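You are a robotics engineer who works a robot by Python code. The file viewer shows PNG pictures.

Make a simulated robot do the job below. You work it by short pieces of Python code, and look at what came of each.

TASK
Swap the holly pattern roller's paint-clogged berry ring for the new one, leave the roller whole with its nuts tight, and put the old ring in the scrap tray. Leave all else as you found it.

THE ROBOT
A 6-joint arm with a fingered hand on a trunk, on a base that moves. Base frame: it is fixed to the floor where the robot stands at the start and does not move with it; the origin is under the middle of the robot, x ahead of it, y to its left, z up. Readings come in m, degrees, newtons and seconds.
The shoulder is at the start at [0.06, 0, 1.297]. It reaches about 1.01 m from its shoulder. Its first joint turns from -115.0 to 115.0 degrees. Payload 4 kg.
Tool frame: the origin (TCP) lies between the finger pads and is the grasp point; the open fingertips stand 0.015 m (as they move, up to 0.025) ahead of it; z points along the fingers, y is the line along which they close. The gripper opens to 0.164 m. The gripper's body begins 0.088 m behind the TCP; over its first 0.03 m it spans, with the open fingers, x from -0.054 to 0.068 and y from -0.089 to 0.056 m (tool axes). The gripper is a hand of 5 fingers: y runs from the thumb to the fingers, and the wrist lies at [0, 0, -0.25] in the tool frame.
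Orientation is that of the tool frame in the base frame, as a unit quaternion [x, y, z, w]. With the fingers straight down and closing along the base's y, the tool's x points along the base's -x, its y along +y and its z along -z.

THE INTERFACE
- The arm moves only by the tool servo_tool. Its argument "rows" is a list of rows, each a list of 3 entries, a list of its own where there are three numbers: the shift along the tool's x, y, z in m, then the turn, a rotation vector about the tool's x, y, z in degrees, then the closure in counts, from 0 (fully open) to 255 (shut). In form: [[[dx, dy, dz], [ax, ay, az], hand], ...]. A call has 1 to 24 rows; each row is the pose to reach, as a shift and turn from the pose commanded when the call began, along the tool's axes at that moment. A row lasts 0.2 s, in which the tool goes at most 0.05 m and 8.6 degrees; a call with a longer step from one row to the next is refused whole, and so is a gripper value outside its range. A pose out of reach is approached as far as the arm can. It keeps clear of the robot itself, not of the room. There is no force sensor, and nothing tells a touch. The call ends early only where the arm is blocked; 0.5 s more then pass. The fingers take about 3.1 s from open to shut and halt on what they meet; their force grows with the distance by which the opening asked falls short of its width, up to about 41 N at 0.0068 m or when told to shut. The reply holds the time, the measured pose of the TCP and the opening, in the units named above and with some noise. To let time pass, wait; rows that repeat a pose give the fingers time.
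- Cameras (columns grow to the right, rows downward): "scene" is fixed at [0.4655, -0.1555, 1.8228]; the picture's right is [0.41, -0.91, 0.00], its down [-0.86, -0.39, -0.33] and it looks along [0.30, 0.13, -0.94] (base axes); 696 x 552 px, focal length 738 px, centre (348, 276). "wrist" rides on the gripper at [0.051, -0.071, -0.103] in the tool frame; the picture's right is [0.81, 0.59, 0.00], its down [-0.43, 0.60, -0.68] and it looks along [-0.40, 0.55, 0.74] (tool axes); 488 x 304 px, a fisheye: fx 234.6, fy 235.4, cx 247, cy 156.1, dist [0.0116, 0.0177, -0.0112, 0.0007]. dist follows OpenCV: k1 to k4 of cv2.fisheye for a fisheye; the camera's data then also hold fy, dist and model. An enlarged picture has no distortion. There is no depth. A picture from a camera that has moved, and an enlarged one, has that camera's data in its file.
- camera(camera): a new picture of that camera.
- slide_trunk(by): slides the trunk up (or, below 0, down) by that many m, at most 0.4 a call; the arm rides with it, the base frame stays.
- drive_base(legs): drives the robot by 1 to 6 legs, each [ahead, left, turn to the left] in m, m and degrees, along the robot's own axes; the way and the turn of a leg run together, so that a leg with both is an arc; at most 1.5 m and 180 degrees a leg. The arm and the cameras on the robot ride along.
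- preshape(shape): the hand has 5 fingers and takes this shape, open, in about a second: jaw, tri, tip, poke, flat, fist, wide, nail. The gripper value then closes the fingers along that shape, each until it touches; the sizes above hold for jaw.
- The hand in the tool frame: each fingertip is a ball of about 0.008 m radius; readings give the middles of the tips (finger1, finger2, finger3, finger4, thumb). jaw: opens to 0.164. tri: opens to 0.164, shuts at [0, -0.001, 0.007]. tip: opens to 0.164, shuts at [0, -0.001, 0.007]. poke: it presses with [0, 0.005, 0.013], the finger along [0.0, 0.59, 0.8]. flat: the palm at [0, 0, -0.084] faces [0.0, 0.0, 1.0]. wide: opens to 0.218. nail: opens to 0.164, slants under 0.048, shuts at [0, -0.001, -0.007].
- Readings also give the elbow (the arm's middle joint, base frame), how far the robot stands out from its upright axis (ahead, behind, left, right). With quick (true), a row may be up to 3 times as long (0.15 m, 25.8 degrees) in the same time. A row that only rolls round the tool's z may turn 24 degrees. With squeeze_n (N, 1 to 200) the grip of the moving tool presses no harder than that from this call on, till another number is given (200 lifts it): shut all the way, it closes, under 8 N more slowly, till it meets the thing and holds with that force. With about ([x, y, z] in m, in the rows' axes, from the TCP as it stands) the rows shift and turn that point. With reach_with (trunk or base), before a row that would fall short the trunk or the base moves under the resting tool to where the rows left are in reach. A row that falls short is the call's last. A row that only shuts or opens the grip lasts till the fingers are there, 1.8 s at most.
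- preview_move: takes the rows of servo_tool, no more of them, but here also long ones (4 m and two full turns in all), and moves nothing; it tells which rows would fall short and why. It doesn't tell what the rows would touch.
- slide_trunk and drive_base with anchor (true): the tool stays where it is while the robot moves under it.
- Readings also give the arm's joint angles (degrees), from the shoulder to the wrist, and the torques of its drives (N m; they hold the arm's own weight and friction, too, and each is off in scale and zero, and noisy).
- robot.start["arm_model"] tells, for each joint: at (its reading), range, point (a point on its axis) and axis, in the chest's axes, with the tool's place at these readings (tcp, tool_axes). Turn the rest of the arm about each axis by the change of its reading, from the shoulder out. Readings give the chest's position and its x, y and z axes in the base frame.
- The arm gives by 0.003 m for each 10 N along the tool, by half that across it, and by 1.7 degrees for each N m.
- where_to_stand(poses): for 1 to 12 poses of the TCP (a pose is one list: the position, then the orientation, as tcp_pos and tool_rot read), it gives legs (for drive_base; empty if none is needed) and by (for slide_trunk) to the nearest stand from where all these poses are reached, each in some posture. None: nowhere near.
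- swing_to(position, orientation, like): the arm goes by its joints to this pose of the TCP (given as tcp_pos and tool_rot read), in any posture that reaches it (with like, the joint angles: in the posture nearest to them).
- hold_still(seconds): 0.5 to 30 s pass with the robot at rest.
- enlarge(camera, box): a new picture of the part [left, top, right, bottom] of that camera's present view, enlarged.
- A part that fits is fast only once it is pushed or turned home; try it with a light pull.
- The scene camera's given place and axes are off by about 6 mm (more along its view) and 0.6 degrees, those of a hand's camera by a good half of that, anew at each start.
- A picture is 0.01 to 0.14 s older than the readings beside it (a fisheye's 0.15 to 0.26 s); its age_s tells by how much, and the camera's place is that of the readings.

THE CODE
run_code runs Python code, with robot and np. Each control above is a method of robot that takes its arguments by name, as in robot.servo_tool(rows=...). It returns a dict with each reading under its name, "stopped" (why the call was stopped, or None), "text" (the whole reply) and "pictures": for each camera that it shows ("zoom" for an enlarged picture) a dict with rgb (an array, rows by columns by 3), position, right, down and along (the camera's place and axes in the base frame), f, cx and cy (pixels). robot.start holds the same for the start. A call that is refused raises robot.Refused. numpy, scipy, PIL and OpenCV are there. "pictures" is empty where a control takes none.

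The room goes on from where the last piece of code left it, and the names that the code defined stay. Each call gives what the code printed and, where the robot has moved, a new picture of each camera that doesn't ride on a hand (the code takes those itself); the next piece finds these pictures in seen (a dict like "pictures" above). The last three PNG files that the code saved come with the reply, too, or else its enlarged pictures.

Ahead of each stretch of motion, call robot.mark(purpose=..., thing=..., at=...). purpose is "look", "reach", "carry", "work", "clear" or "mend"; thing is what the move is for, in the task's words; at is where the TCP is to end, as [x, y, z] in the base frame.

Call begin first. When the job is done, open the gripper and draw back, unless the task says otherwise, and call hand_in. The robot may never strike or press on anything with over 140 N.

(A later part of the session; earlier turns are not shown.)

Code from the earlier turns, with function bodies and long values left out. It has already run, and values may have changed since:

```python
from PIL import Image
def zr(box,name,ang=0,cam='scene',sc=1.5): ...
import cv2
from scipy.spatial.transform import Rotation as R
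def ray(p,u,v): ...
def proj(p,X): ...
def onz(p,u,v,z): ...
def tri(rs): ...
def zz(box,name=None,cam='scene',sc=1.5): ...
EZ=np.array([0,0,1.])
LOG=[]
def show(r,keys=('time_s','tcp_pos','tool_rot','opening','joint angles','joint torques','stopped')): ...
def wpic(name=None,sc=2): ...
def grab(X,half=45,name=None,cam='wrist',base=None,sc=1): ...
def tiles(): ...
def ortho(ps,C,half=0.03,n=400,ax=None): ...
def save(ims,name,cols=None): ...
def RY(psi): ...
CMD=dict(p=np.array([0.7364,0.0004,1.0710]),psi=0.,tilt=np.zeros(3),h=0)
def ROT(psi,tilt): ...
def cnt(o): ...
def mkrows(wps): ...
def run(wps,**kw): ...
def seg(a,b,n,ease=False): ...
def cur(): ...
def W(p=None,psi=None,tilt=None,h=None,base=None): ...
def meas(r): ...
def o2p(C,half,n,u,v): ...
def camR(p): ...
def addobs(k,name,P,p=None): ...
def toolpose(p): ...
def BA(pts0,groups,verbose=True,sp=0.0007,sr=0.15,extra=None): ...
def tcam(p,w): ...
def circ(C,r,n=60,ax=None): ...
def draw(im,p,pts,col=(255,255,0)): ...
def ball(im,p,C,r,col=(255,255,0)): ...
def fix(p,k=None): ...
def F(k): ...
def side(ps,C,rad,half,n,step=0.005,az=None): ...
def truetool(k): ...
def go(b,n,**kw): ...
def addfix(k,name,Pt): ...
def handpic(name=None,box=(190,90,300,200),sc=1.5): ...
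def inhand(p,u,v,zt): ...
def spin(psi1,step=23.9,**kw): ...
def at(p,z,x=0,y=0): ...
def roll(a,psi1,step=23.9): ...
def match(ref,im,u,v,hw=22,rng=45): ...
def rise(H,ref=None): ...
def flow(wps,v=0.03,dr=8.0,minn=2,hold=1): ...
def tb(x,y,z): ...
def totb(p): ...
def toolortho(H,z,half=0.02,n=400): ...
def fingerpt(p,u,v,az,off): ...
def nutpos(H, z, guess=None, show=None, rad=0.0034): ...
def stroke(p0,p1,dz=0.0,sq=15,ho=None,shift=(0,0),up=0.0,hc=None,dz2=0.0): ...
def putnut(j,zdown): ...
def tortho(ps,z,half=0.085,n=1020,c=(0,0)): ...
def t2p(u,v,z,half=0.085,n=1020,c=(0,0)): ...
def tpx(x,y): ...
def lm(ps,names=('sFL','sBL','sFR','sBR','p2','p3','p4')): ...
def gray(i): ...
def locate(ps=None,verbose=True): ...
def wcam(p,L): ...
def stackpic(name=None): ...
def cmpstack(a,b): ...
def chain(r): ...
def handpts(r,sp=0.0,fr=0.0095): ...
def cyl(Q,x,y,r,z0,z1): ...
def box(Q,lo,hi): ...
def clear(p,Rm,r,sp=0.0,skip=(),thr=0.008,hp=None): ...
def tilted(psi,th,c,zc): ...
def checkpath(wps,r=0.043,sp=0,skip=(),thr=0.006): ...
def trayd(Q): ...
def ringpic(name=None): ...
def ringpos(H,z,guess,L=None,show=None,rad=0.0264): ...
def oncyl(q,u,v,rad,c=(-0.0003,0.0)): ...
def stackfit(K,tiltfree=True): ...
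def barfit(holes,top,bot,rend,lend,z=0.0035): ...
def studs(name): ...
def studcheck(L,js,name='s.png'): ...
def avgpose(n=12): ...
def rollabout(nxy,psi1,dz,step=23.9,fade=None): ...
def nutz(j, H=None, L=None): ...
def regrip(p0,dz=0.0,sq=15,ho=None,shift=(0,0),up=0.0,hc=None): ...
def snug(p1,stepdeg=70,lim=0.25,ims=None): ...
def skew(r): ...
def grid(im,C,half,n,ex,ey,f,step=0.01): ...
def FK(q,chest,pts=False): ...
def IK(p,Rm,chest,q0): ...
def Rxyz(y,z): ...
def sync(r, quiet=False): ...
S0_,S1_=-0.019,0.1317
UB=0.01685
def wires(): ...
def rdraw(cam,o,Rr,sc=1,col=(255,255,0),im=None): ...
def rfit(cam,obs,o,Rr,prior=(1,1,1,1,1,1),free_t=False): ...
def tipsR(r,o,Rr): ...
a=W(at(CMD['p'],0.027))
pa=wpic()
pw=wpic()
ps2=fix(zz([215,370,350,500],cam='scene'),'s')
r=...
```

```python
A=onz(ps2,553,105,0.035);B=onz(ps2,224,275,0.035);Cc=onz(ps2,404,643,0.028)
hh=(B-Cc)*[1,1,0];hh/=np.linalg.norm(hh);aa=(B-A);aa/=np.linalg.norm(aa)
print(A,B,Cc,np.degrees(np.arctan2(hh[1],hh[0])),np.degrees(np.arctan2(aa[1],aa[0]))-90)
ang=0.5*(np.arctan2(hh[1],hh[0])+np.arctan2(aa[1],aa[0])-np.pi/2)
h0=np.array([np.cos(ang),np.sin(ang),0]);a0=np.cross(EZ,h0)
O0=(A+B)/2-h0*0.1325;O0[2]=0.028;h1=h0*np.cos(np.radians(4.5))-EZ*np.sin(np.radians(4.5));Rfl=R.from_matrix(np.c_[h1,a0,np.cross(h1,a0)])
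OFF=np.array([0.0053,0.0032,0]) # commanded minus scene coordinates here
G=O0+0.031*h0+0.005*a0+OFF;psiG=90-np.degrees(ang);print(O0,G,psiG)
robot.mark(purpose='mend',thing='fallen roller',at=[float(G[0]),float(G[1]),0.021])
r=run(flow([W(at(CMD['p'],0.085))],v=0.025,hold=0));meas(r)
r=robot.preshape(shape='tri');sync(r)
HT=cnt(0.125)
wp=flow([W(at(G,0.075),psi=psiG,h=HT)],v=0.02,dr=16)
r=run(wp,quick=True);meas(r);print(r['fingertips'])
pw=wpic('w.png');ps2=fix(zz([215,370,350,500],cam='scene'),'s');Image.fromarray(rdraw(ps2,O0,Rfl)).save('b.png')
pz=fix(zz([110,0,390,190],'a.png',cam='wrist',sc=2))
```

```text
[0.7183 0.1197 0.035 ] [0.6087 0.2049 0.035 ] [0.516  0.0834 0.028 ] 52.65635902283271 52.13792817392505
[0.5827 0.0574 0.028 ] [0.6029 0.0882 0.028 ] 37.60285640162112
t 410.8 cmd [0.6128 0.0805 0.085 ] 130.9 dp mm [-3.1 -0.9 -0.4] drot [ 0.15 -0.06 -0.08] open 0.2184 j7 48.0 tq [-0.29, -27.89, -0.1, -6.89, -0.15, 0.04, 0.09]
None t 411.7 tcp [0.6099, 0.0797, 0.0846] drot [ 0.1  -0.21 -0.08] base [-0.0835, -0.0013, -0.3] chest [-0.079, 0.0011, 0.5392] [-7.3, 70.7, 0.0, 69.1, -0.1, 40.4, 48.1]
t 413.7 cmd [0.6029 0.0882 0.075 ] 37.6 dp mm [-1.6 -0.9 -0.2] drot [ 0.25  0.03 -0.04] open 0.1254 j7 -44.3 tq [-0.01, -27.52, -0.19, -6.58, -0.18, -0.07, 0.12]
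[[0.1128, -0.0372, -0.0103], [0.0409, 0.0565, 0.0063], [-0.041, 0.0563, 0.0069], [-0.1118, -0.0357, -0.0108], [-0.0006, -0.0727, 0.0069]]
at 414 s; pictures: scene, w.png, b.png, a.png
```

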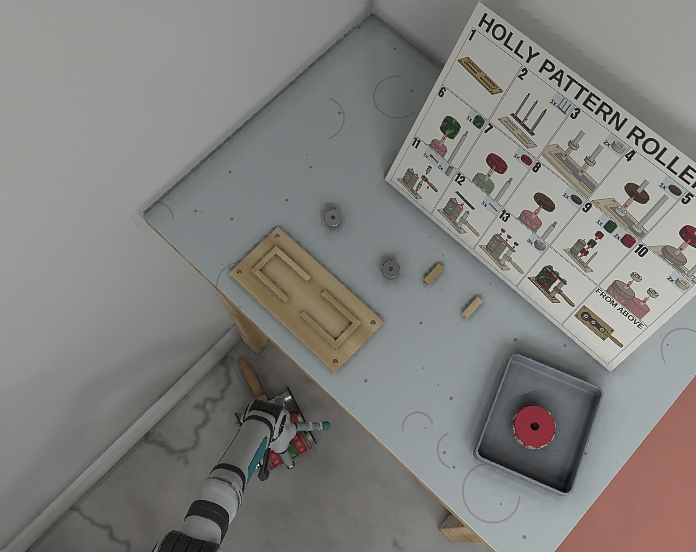

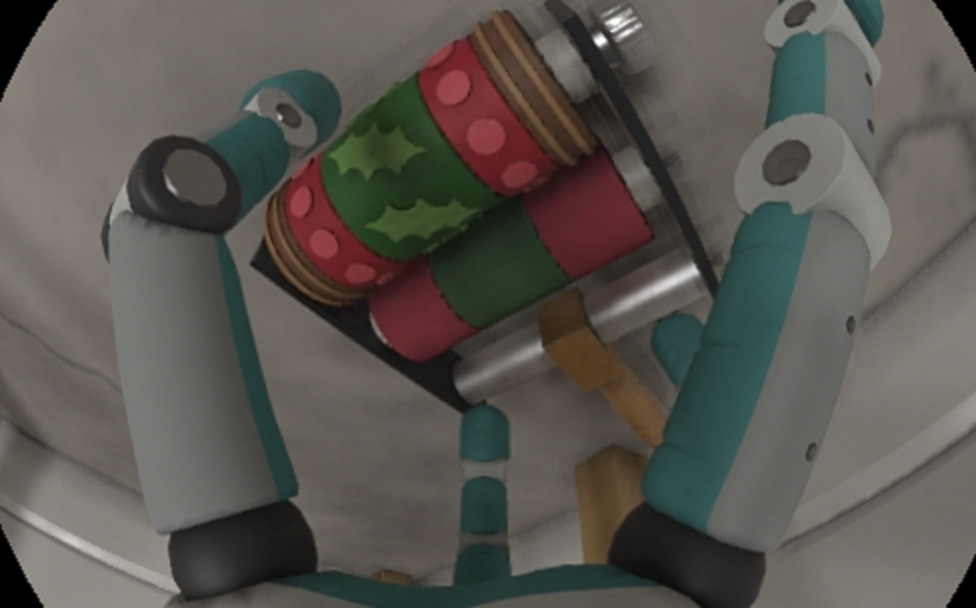

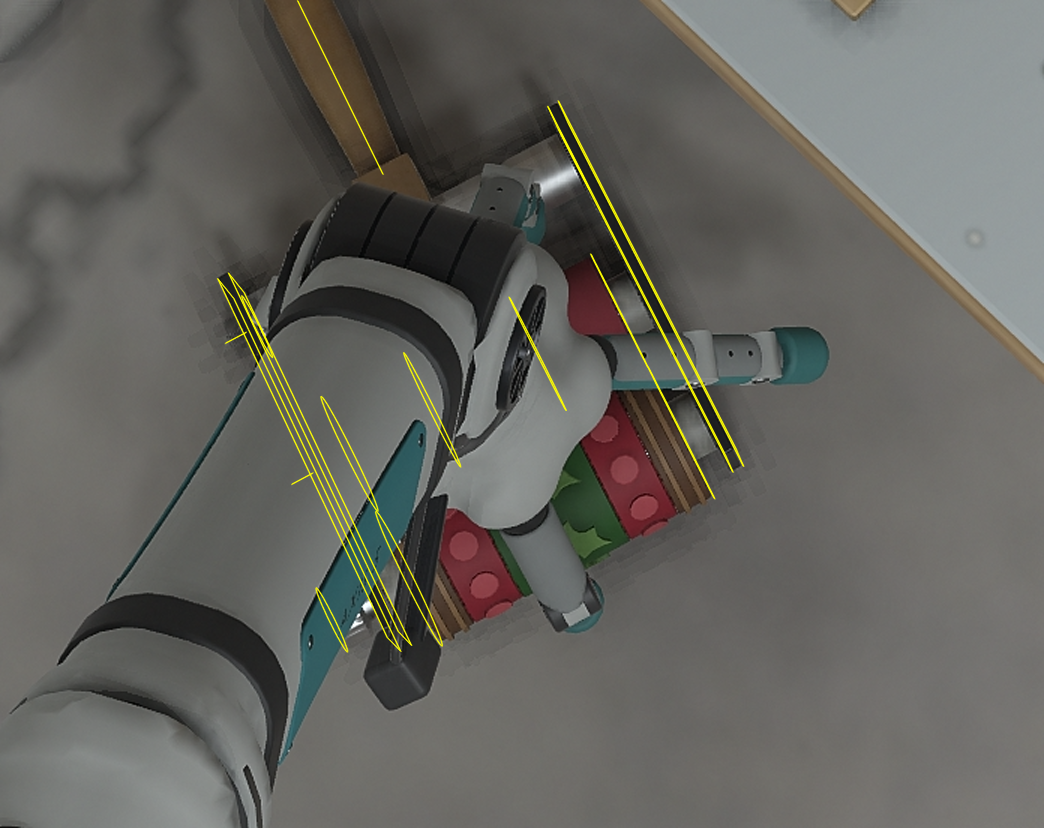

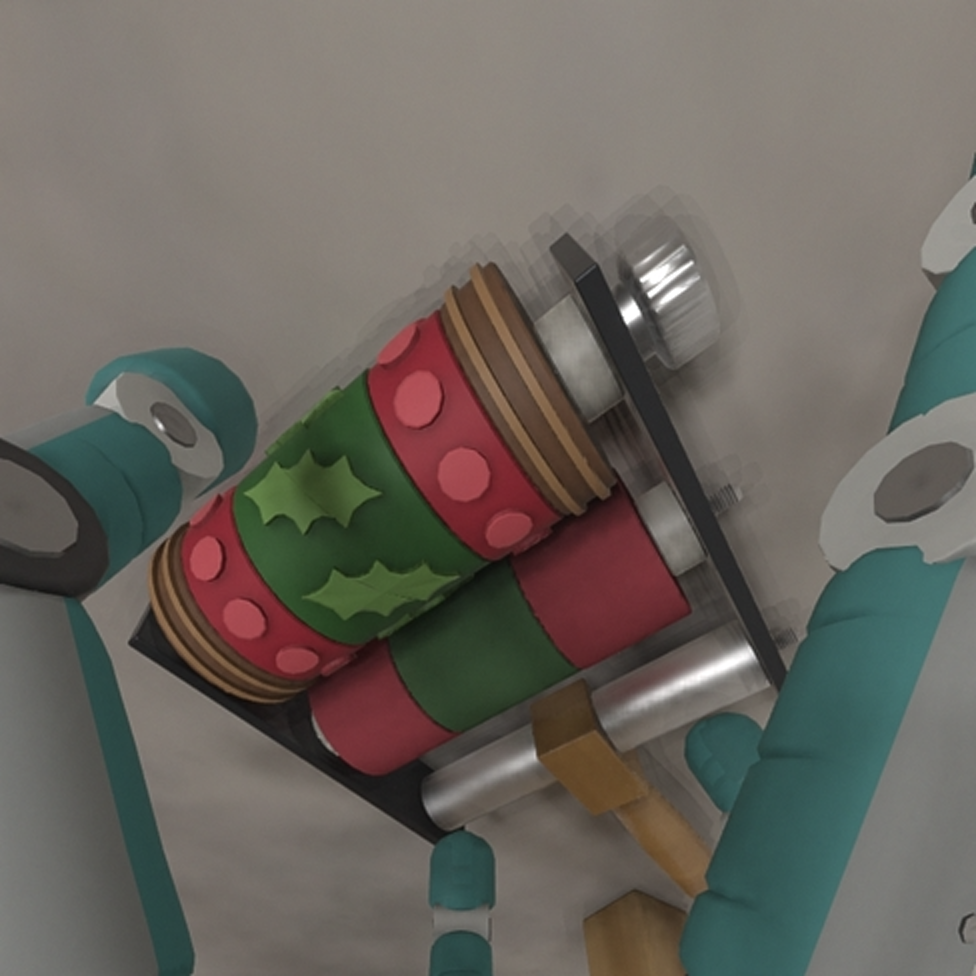

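```python
TB0,TB1=0.0668,0.0713
obs=[((S0_,TB1,UB),(598,266)),((S0_,TB0,UB),(579,280)),((S0_,TB1,-UB),(567,233)),((S0_,TB0,-UB),(550,249)),((S0_,-TB1,UB),(129,642)),((0.0524,0.0802,0),(737,492)),((0.1127,0.0802,0),(792,635))]
o1,R1=rfit(pz,obs,O0+[0.003,0.0006,-0.0015],Rfl,prior=(1,1,0.001,0.003,0.01,0.01))
Image.fromarray(rdraw(pz,o1,R1)).save('a.png')
t,Rt=toolpose(pw);print(t-CMD['p'])
T=np.array(r['fingertips']);X=T@Rt.T+t+[0,0,0.0205-0.075];print((R1.inv().apply(X-o1)*1000).round(1));print(X[:,2])
```

```text
shift [-2.1783  3.3776 -1.3943] rot [-0.1974  0.6013 -0.6433] dt -2.6375125527359505e-07 cost 8.9 sd [0.136  0.1655 0.4063]
[-0.0033  0.0003 -0.0006]
[[  -7.6  116.5    5.1]
 [  87.9   45.7   -3.7]
 [  88.7  -36.2   -4.6]
 [  -3.7 -108.1    5. ]
 [ -40.3    2.8  -15.4]]
[0.0304 0.0134 0.0128 0.0308 0.0133]
at 414 s; pictures: a.png
```

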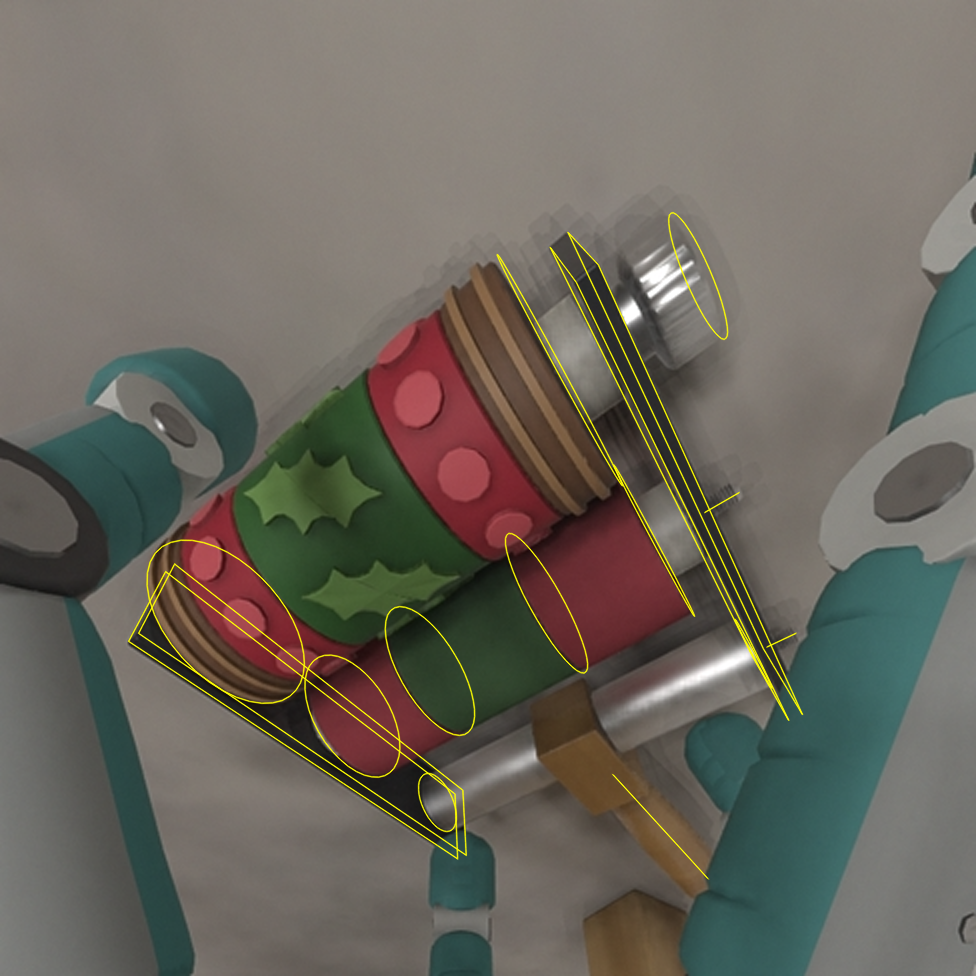

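```python
Gc=CMD['p']-0.0012*h0;Gc[2]=0.0178
wp=flow([W(at(Gc,0.052)),W(Gc)],v=0.011)
r=run(wp);meas(r);tipsR(r,o1,R1)
pw=wpic('w.png');pz=fix(zz([110,0,390,190],cam='wrist',sc=2));Image.fromarray(rdraw(pz,o1,R1)).save('a.png')
ps2=fix(zz([215,370,350,500],'b.png',cam='scene'),'s')
```

```text
t 415.4 cmd [0.6022 0.0872 0.0178] 37.6 dp mm [-2.1 -1.2 -1.3] drot [ 0.29  0.14 -0.04] open 0.125 j7 -44.4 tq [-0.34, -27.54, -0.11, -5.99, -0.15, -0.03, 0.07]
r [0.1188 0.07   0.0712 0.1174 0.0697] z [-0.0103  0.0072  0.0073 -0.0108  0.0074] az [ -18.   53.  126. -162.  -90.]
[[  -9.  115.    2.]
 [  86.   45.   -8.]
 [  89.  -39.   -9.]
 [  -5. -110.    1.]
 [ -39.    2.  -19.]]
at 415 s; pictures: scene, w.png, a.png, b.png
```

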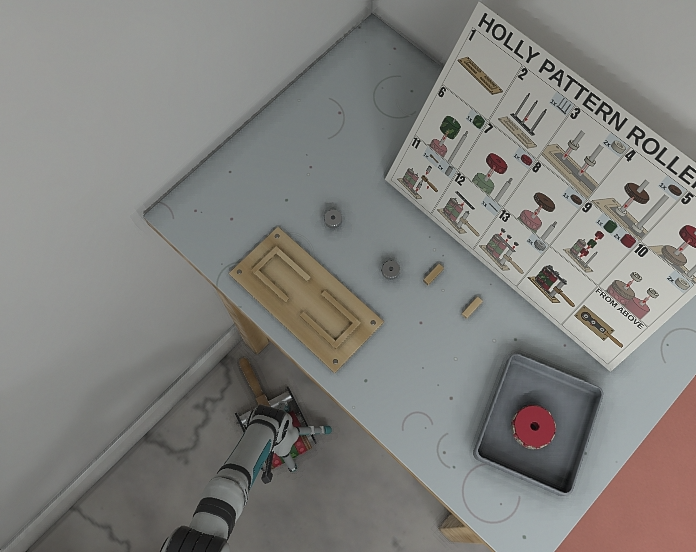

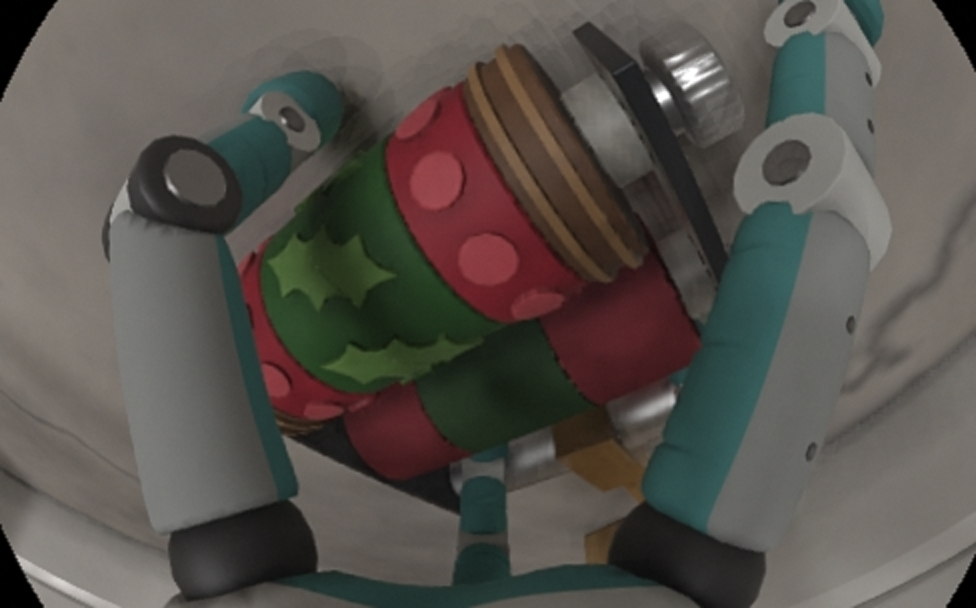

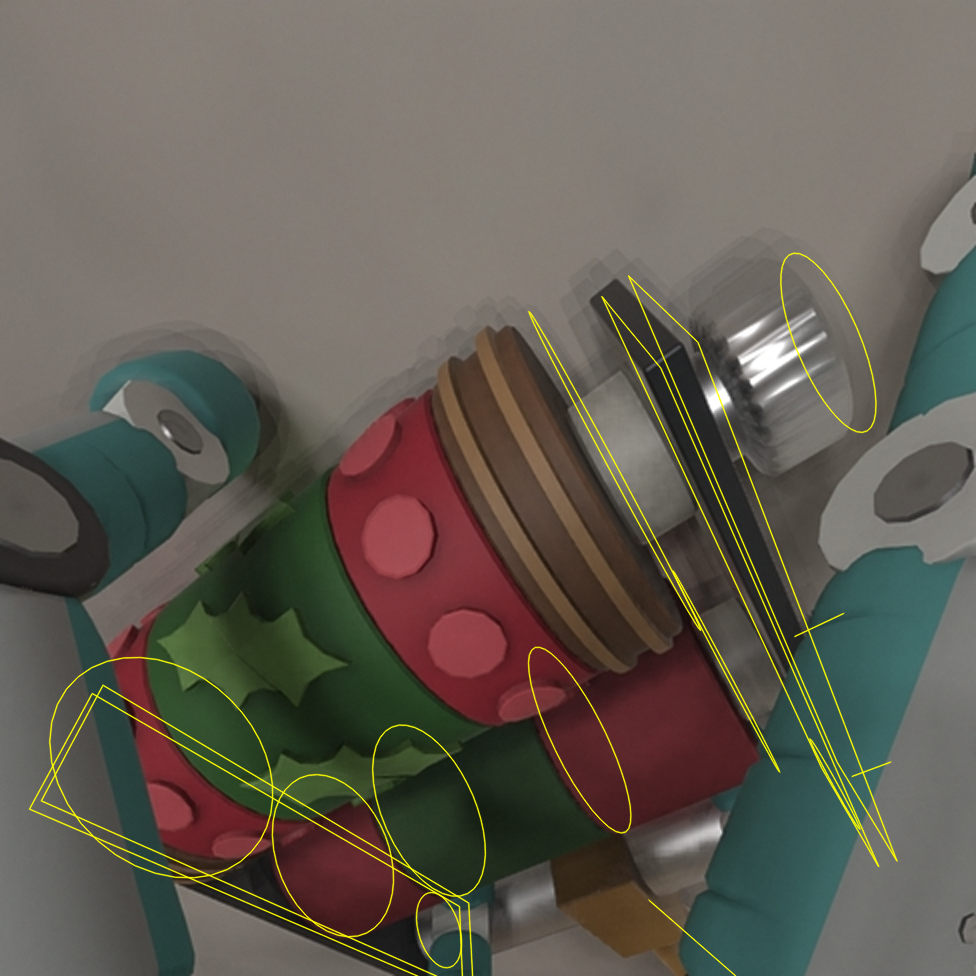

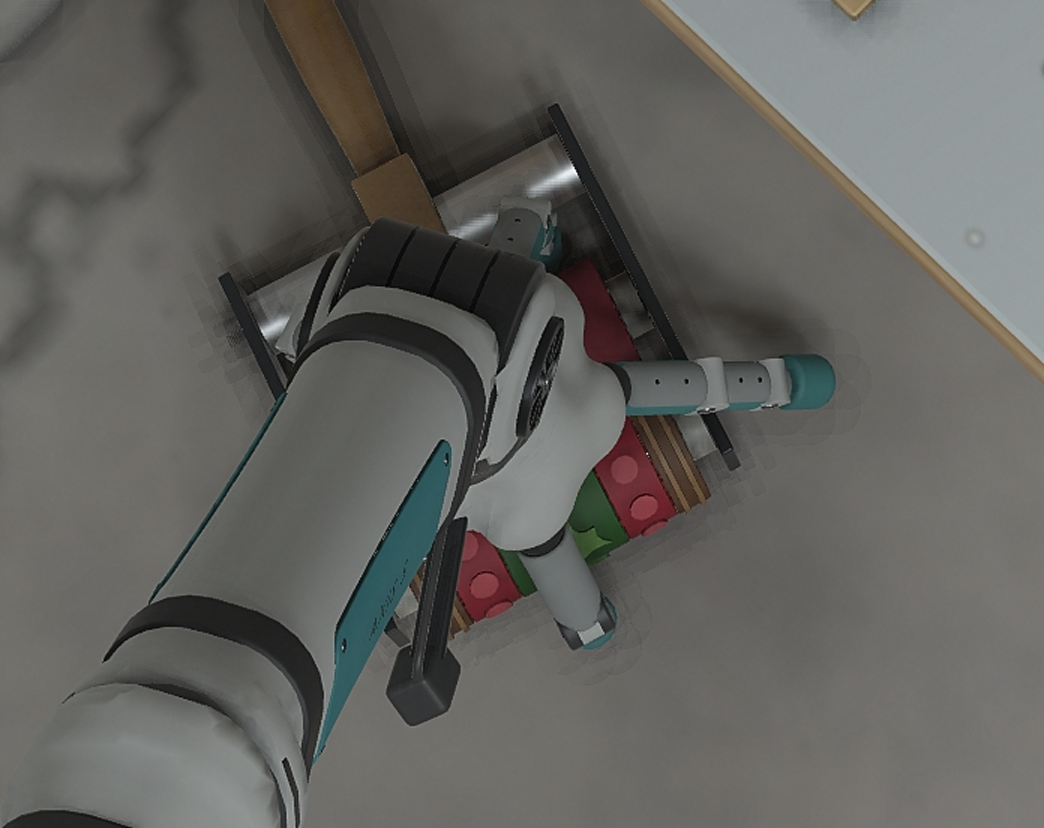

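```python
a=W(h=cnt(0.086))
r=run([a,a,a],squeeze_n=24);meas(r);tipsR(r,o1,R1);p0=wpic()
a=W(Gc+[0,0,0.035]-0.008*h0)
r=run(seg(cur(),a,5,True)+[a]);meas(r);print(r['fingertips']);p1=wpic()
save([cv2.resize(p['rgb'],None,fx=2,fy=2) for p in (p0,p1)],'w.png',1)
PZ0=fix(zz([110,0,390,190],'a.png',cam='wrist',sc=2))
ps2=fix(zz([205,345,365,500],'b.png',cam='scene'),'s')
```

```text
t 417.5 cmd [0.6022 0.0872 0.0178] 37.6 dp mm [-3.  -1.4 -0.5] drot [ 0.15  0.07 -0.04] open 0.0929 j7 -44.4 tq [-1.14, -30.13, -0.17, -7.87, -0.1, -0.24, 0.11]
r [0.1175 0.0535 0.054  0.1152 0.0558] z [-0.0106  0.0069  0.0063 -0.0075  0.0067] az [ -18.   55.  125. -162.  -90.]
[[  -8.  114.    3.]
 [  73.   34.   -8.]
 [  75.  -27.   -8.]
 [  -5. -107.   -1.]
 [ -25.    2.  -17.]]
t 419.3 cmd [0.5973 0.0809 0.0528] 37.6 dp mm [-0.1 -0.9  3.2] drot [-0.18 -0.18  0.1 ] open 0.0811 j7 -45.0 tq [-0.07, -24.1, -0.25, -4.57, -0.15, 0.1, 0.0]
[[0.112, -0.0356, -0.0106], [0.0298, 0.0392, 0.0055], [-0.0287, 0.0365, 0.006], [-0.1098, -0.035, -0.0075], [0.0004, -0.046, 0.0052]]
at 419 s; pictures: scene, w.png, a.png, b.png
```

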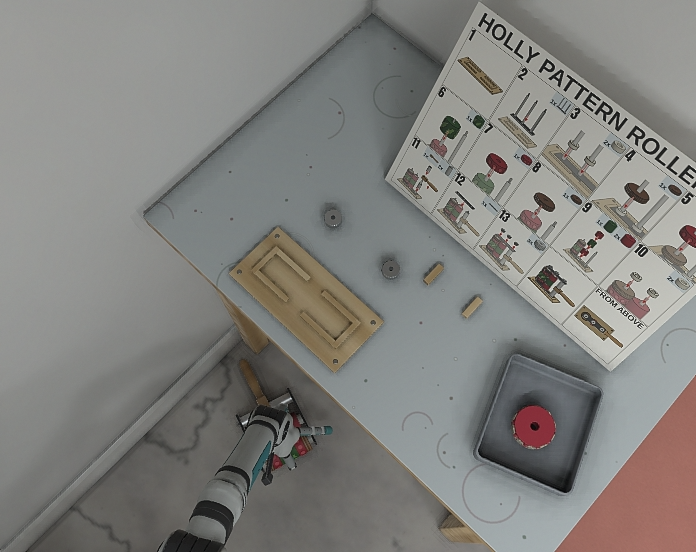

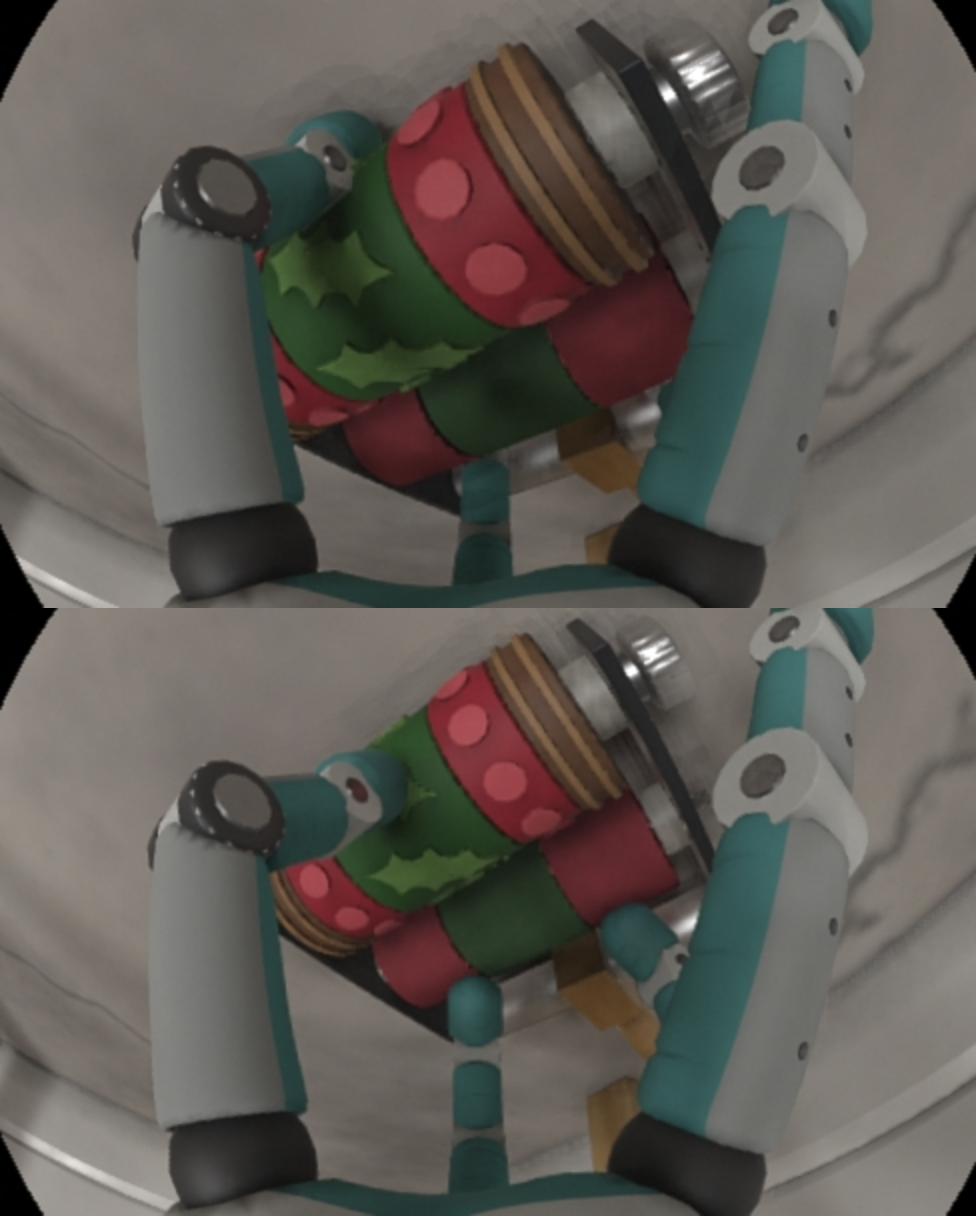

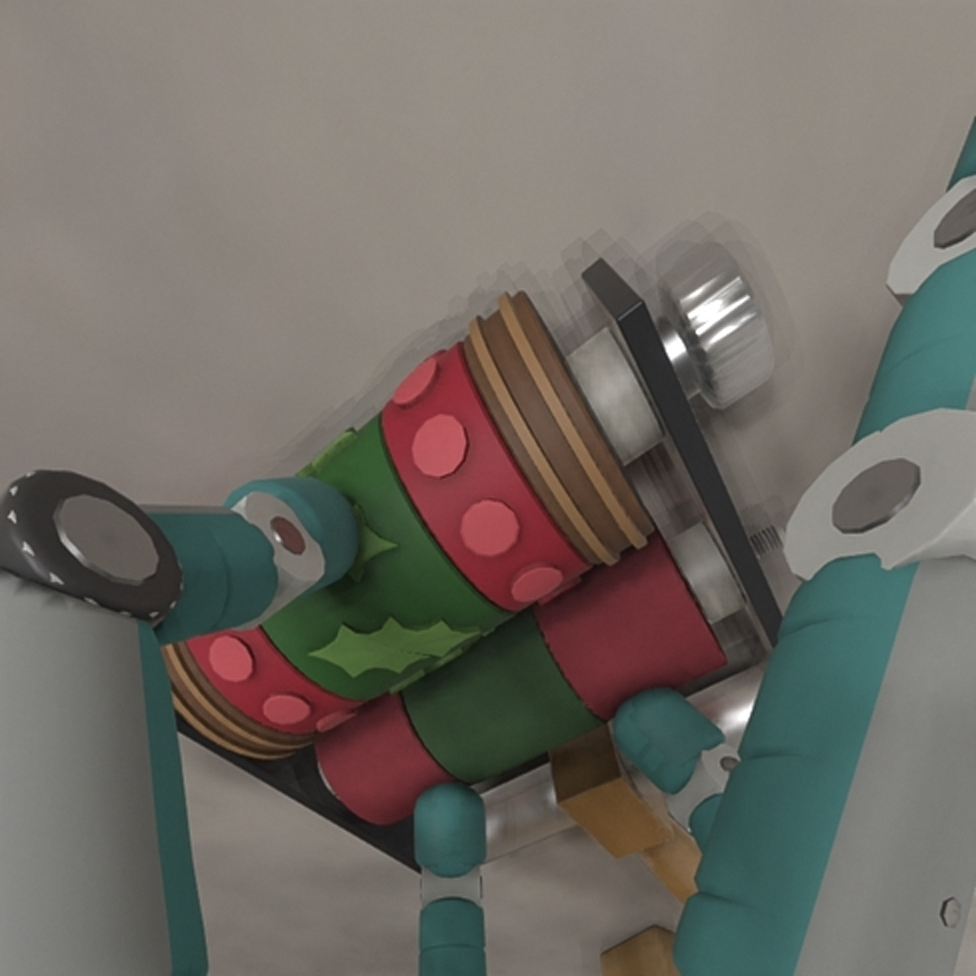

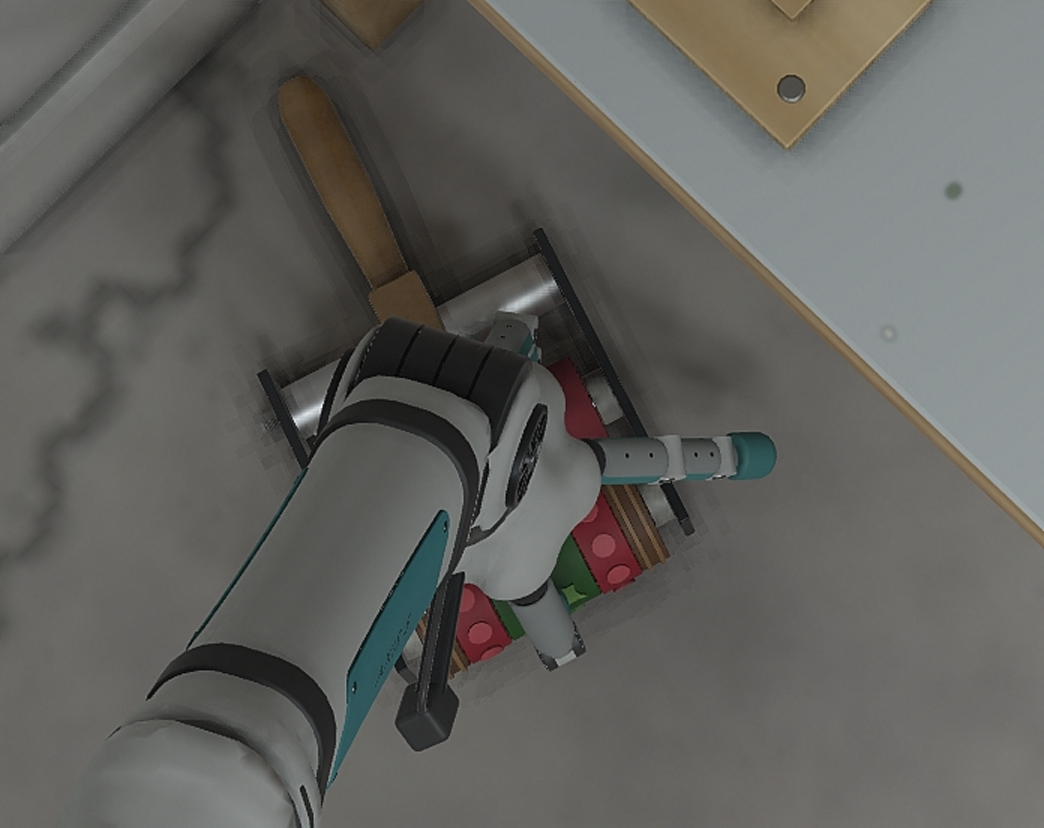

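```python
Gd=Gc.copy();Gd[2]=0.0152
a=W(at(Gc,0.056),h=HT)
r=run([W(h=HT),a,a]);meas(r)
pz=fix(zz([110,0,390,190],cam='wrist',sc=2));Image.fromarray(rdraw(pz,o1,R1)).save('a.png');tipsR(r,o1,R1)
```

```text
t 420.9 cmd [0.6022 0.0872 0.056 ] 37.6 dp mm [-1.3 -2.4 -0.4] drot [ 0.22 -0.07 -0.04] open 0.1256 j7 -44.4 tq [0.05, -27.29, -0.19, -6.55, -0.14, 0.07, 0.04]
r [0.1175 0.0703 0.0704 0.1152 0.0715] z [-0.0106  0.0073  0.0068 -0.0075  0.0073] az [ -18.   54.  127. -162.  -90.]
[[ -11.  112.   41.]
 [  83.   43.   31.]
 [  84.  -41.   31.]
 [  -8. -110.   37.]
 [ -44.   -1.   20.]]
at 421 s; pictures: scene, a.png
```

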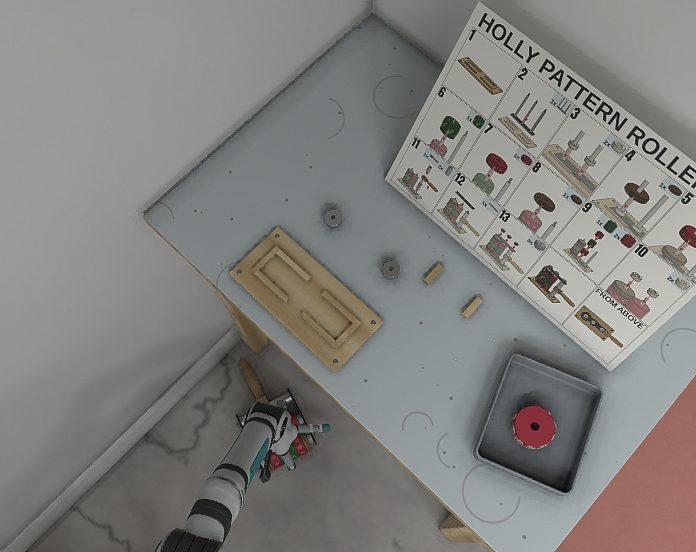

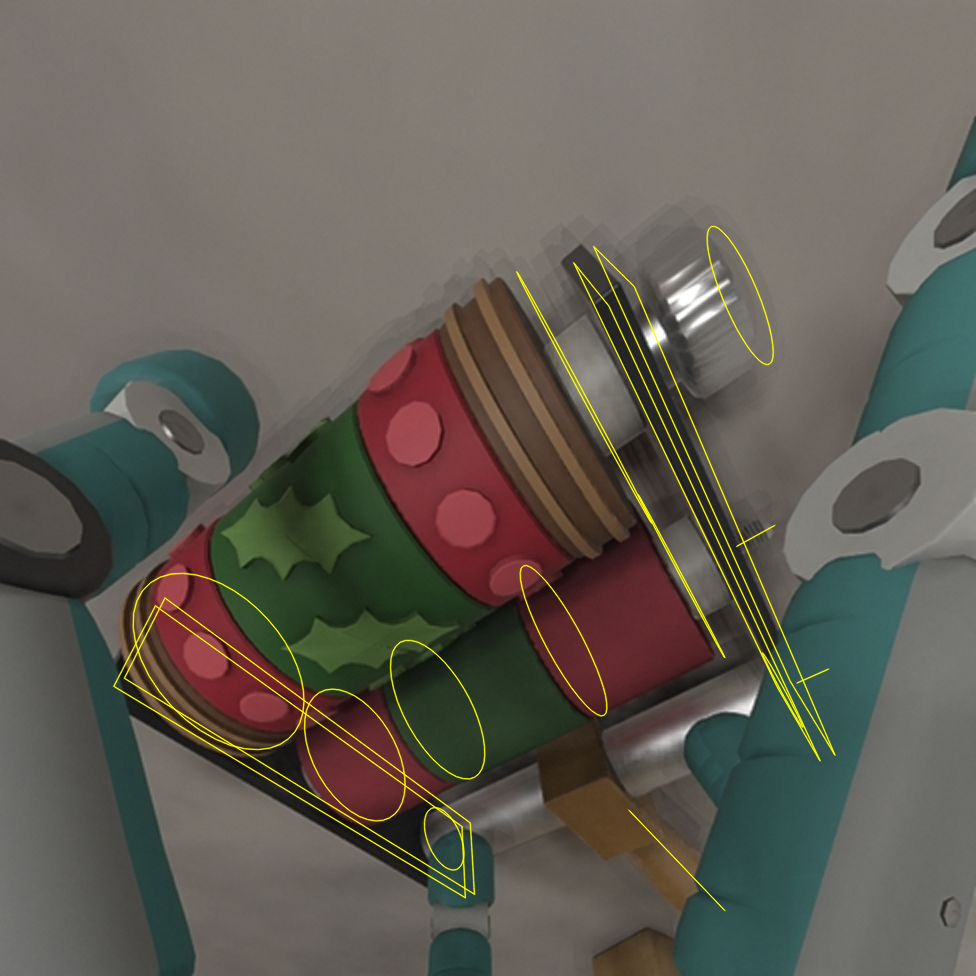

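```python
wp=flow([W(Gd)],v=0.012,hold=0)
r=run(wp);meas(r);tipsR(r,o1,R1);p0=fix(zz([110,0,390,260],cam='wrist',sc=1.5))
a=W(h=cnt(0.05))
r=run([a,a,a],squeeze_n=200);meas(r);tipsR(r,o1,R1);p1=fix(zz([110,0,390,260],cam='wrist',sc=1.5))
save([p0['rgb'],p1['rgb']],'a.png')
ps2=fix(zz([205,345,365,500],'b.png',cam='scene'),'s')
```

```text
t 422.4 cmd [0.6022 0.0872 0.0152] 37.6 dp mm [-2.2 -1.7  0.1] drot [ 0.18 -0.18 -0.04] open 0.1246 j7 -44.5 tq [-0.53, -27.09, -0.08, -5.97, -0.03, -0.17, -0.01]
r [0.1175 0.0708 0.0692 0.1152 0.0715] z [-0.0106  0.0064  0.0067 -0.0075  0.0073] az [ -18.   54.  126. -162.  -90.]
[[  -8.  114.    0.]
 [  87.   44.   -9.]
 [  87.  -38.   -9.]
 [  -4. -108.   -3.]
 [ -41.    1.  -21.]]
t 424.7 cmd [0.6022 0.0872 0.0152] 37.6 dp mm [-3.1 -1.8 -1.5] drot [ 1.12  0.1  -0.04] open 0.0719 j7 -43.5 tq [-0.94, -32.01, -0.1, -8.43, 0.27, -0.8, 0.12]
r [0.118  0.0266 0.0218 0.1082 0.0488] z [-0.0118 -0.0003 -0.0025 -0.0033  0.0043] az [ -19.   75.  110. -162.  -89.]
[[ -12.  113.    1.]
 [  55.   10.   -7.]
 [  50.   -4.   -5.]
 [  -3. -101.   -8.]
 [ -19.    3.  -16.]]
at 425 s; pictures: scene, a.png, b.png
```

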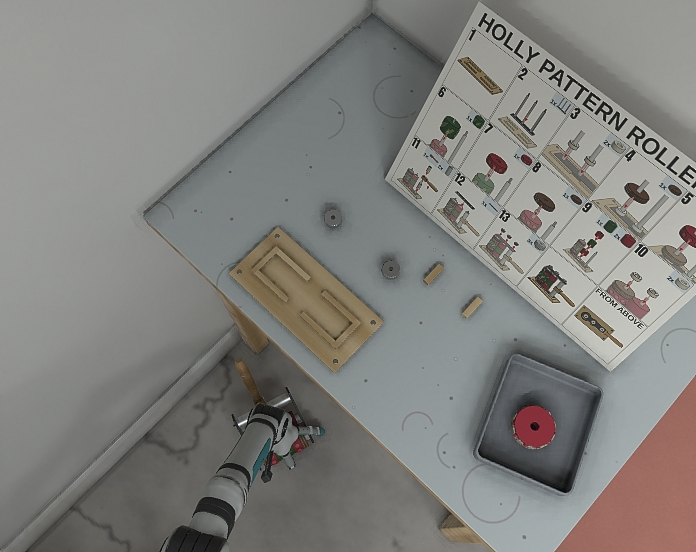

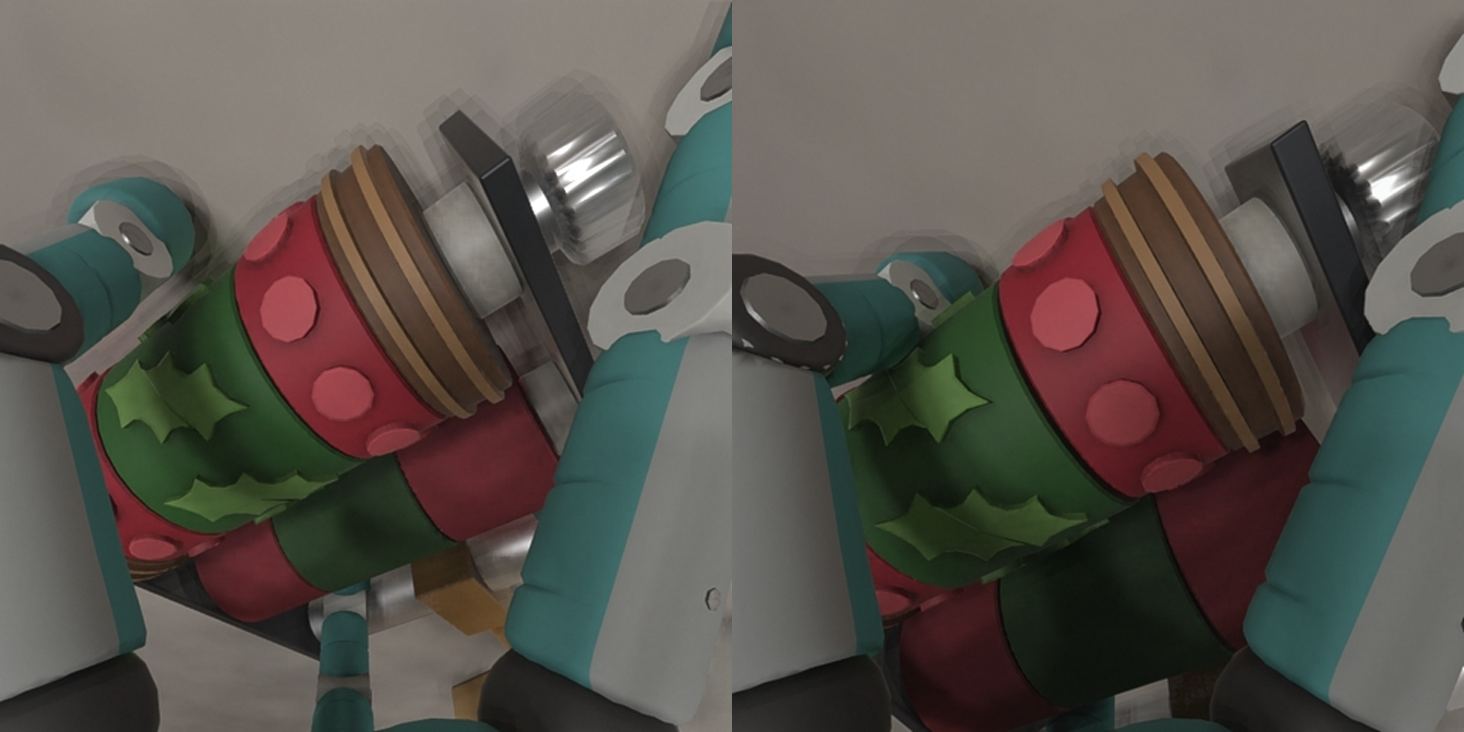

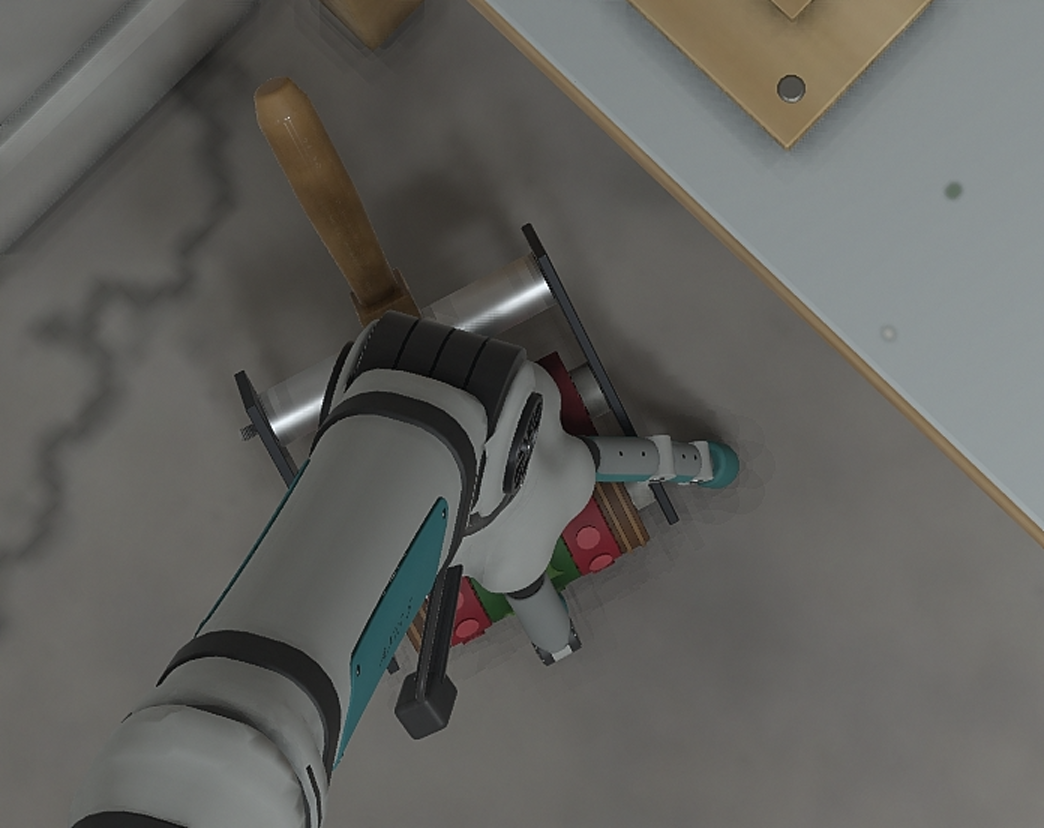

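```python
a=W(Gd+[0,0,0.04]-0.012*h0)
r=run(seg(cur(),a,5,True)+[a]);meas(r);print(r['fingertips']);p2=fix(zz([110,0,390,260],cam='wrist',sc=1.5))
r=robot.hold_still(seconds=2.0);sync(r,True);print(r['fingertips'],r['joint torques']);p3=fix(zz([110,0,390,260],cam='wrist',sc=1.5))
save([p2['rgb'],p3['rgb']],'a.png');wpic('w.png')
ps2=fix(zz([205,345,365,500],'b.png',cam='scene'),'s')
```

```text
t 428.9 cmd [0.5949 0.0777 0.0552] 37.6 dp mm [-2.9 -1.  -4.7] drot [0.91 0.18 0.1 ] open 0.0589 j7 -44.6 tq [-0.5, -33.84, -0.11, -8.78, 0.03, -0.48, 0.02]
[[0.0894, -0.0301, 0.0041], [0.0081, 0.0248, 0.0011], [-0.0073, 0.0256, 0.0017], [-0.0888, -0.029, 0.0055], [-0.0008, -0.0369, 0.0039]]
[[0.0882, -0.0287, 0.0051], [0.008, 0.0256, 0.0019], [-0.0066, 0.0251, 0.0006], [-0.0888, -0.029, 0.0055], [0.0004, -0.0352, 0.0038]] [-0.28, -33.99, -0.09, -8.8, -0.14, -0.04, 0.18]
at 432 s; pictures: scene, a.png, w.png, b.png
```

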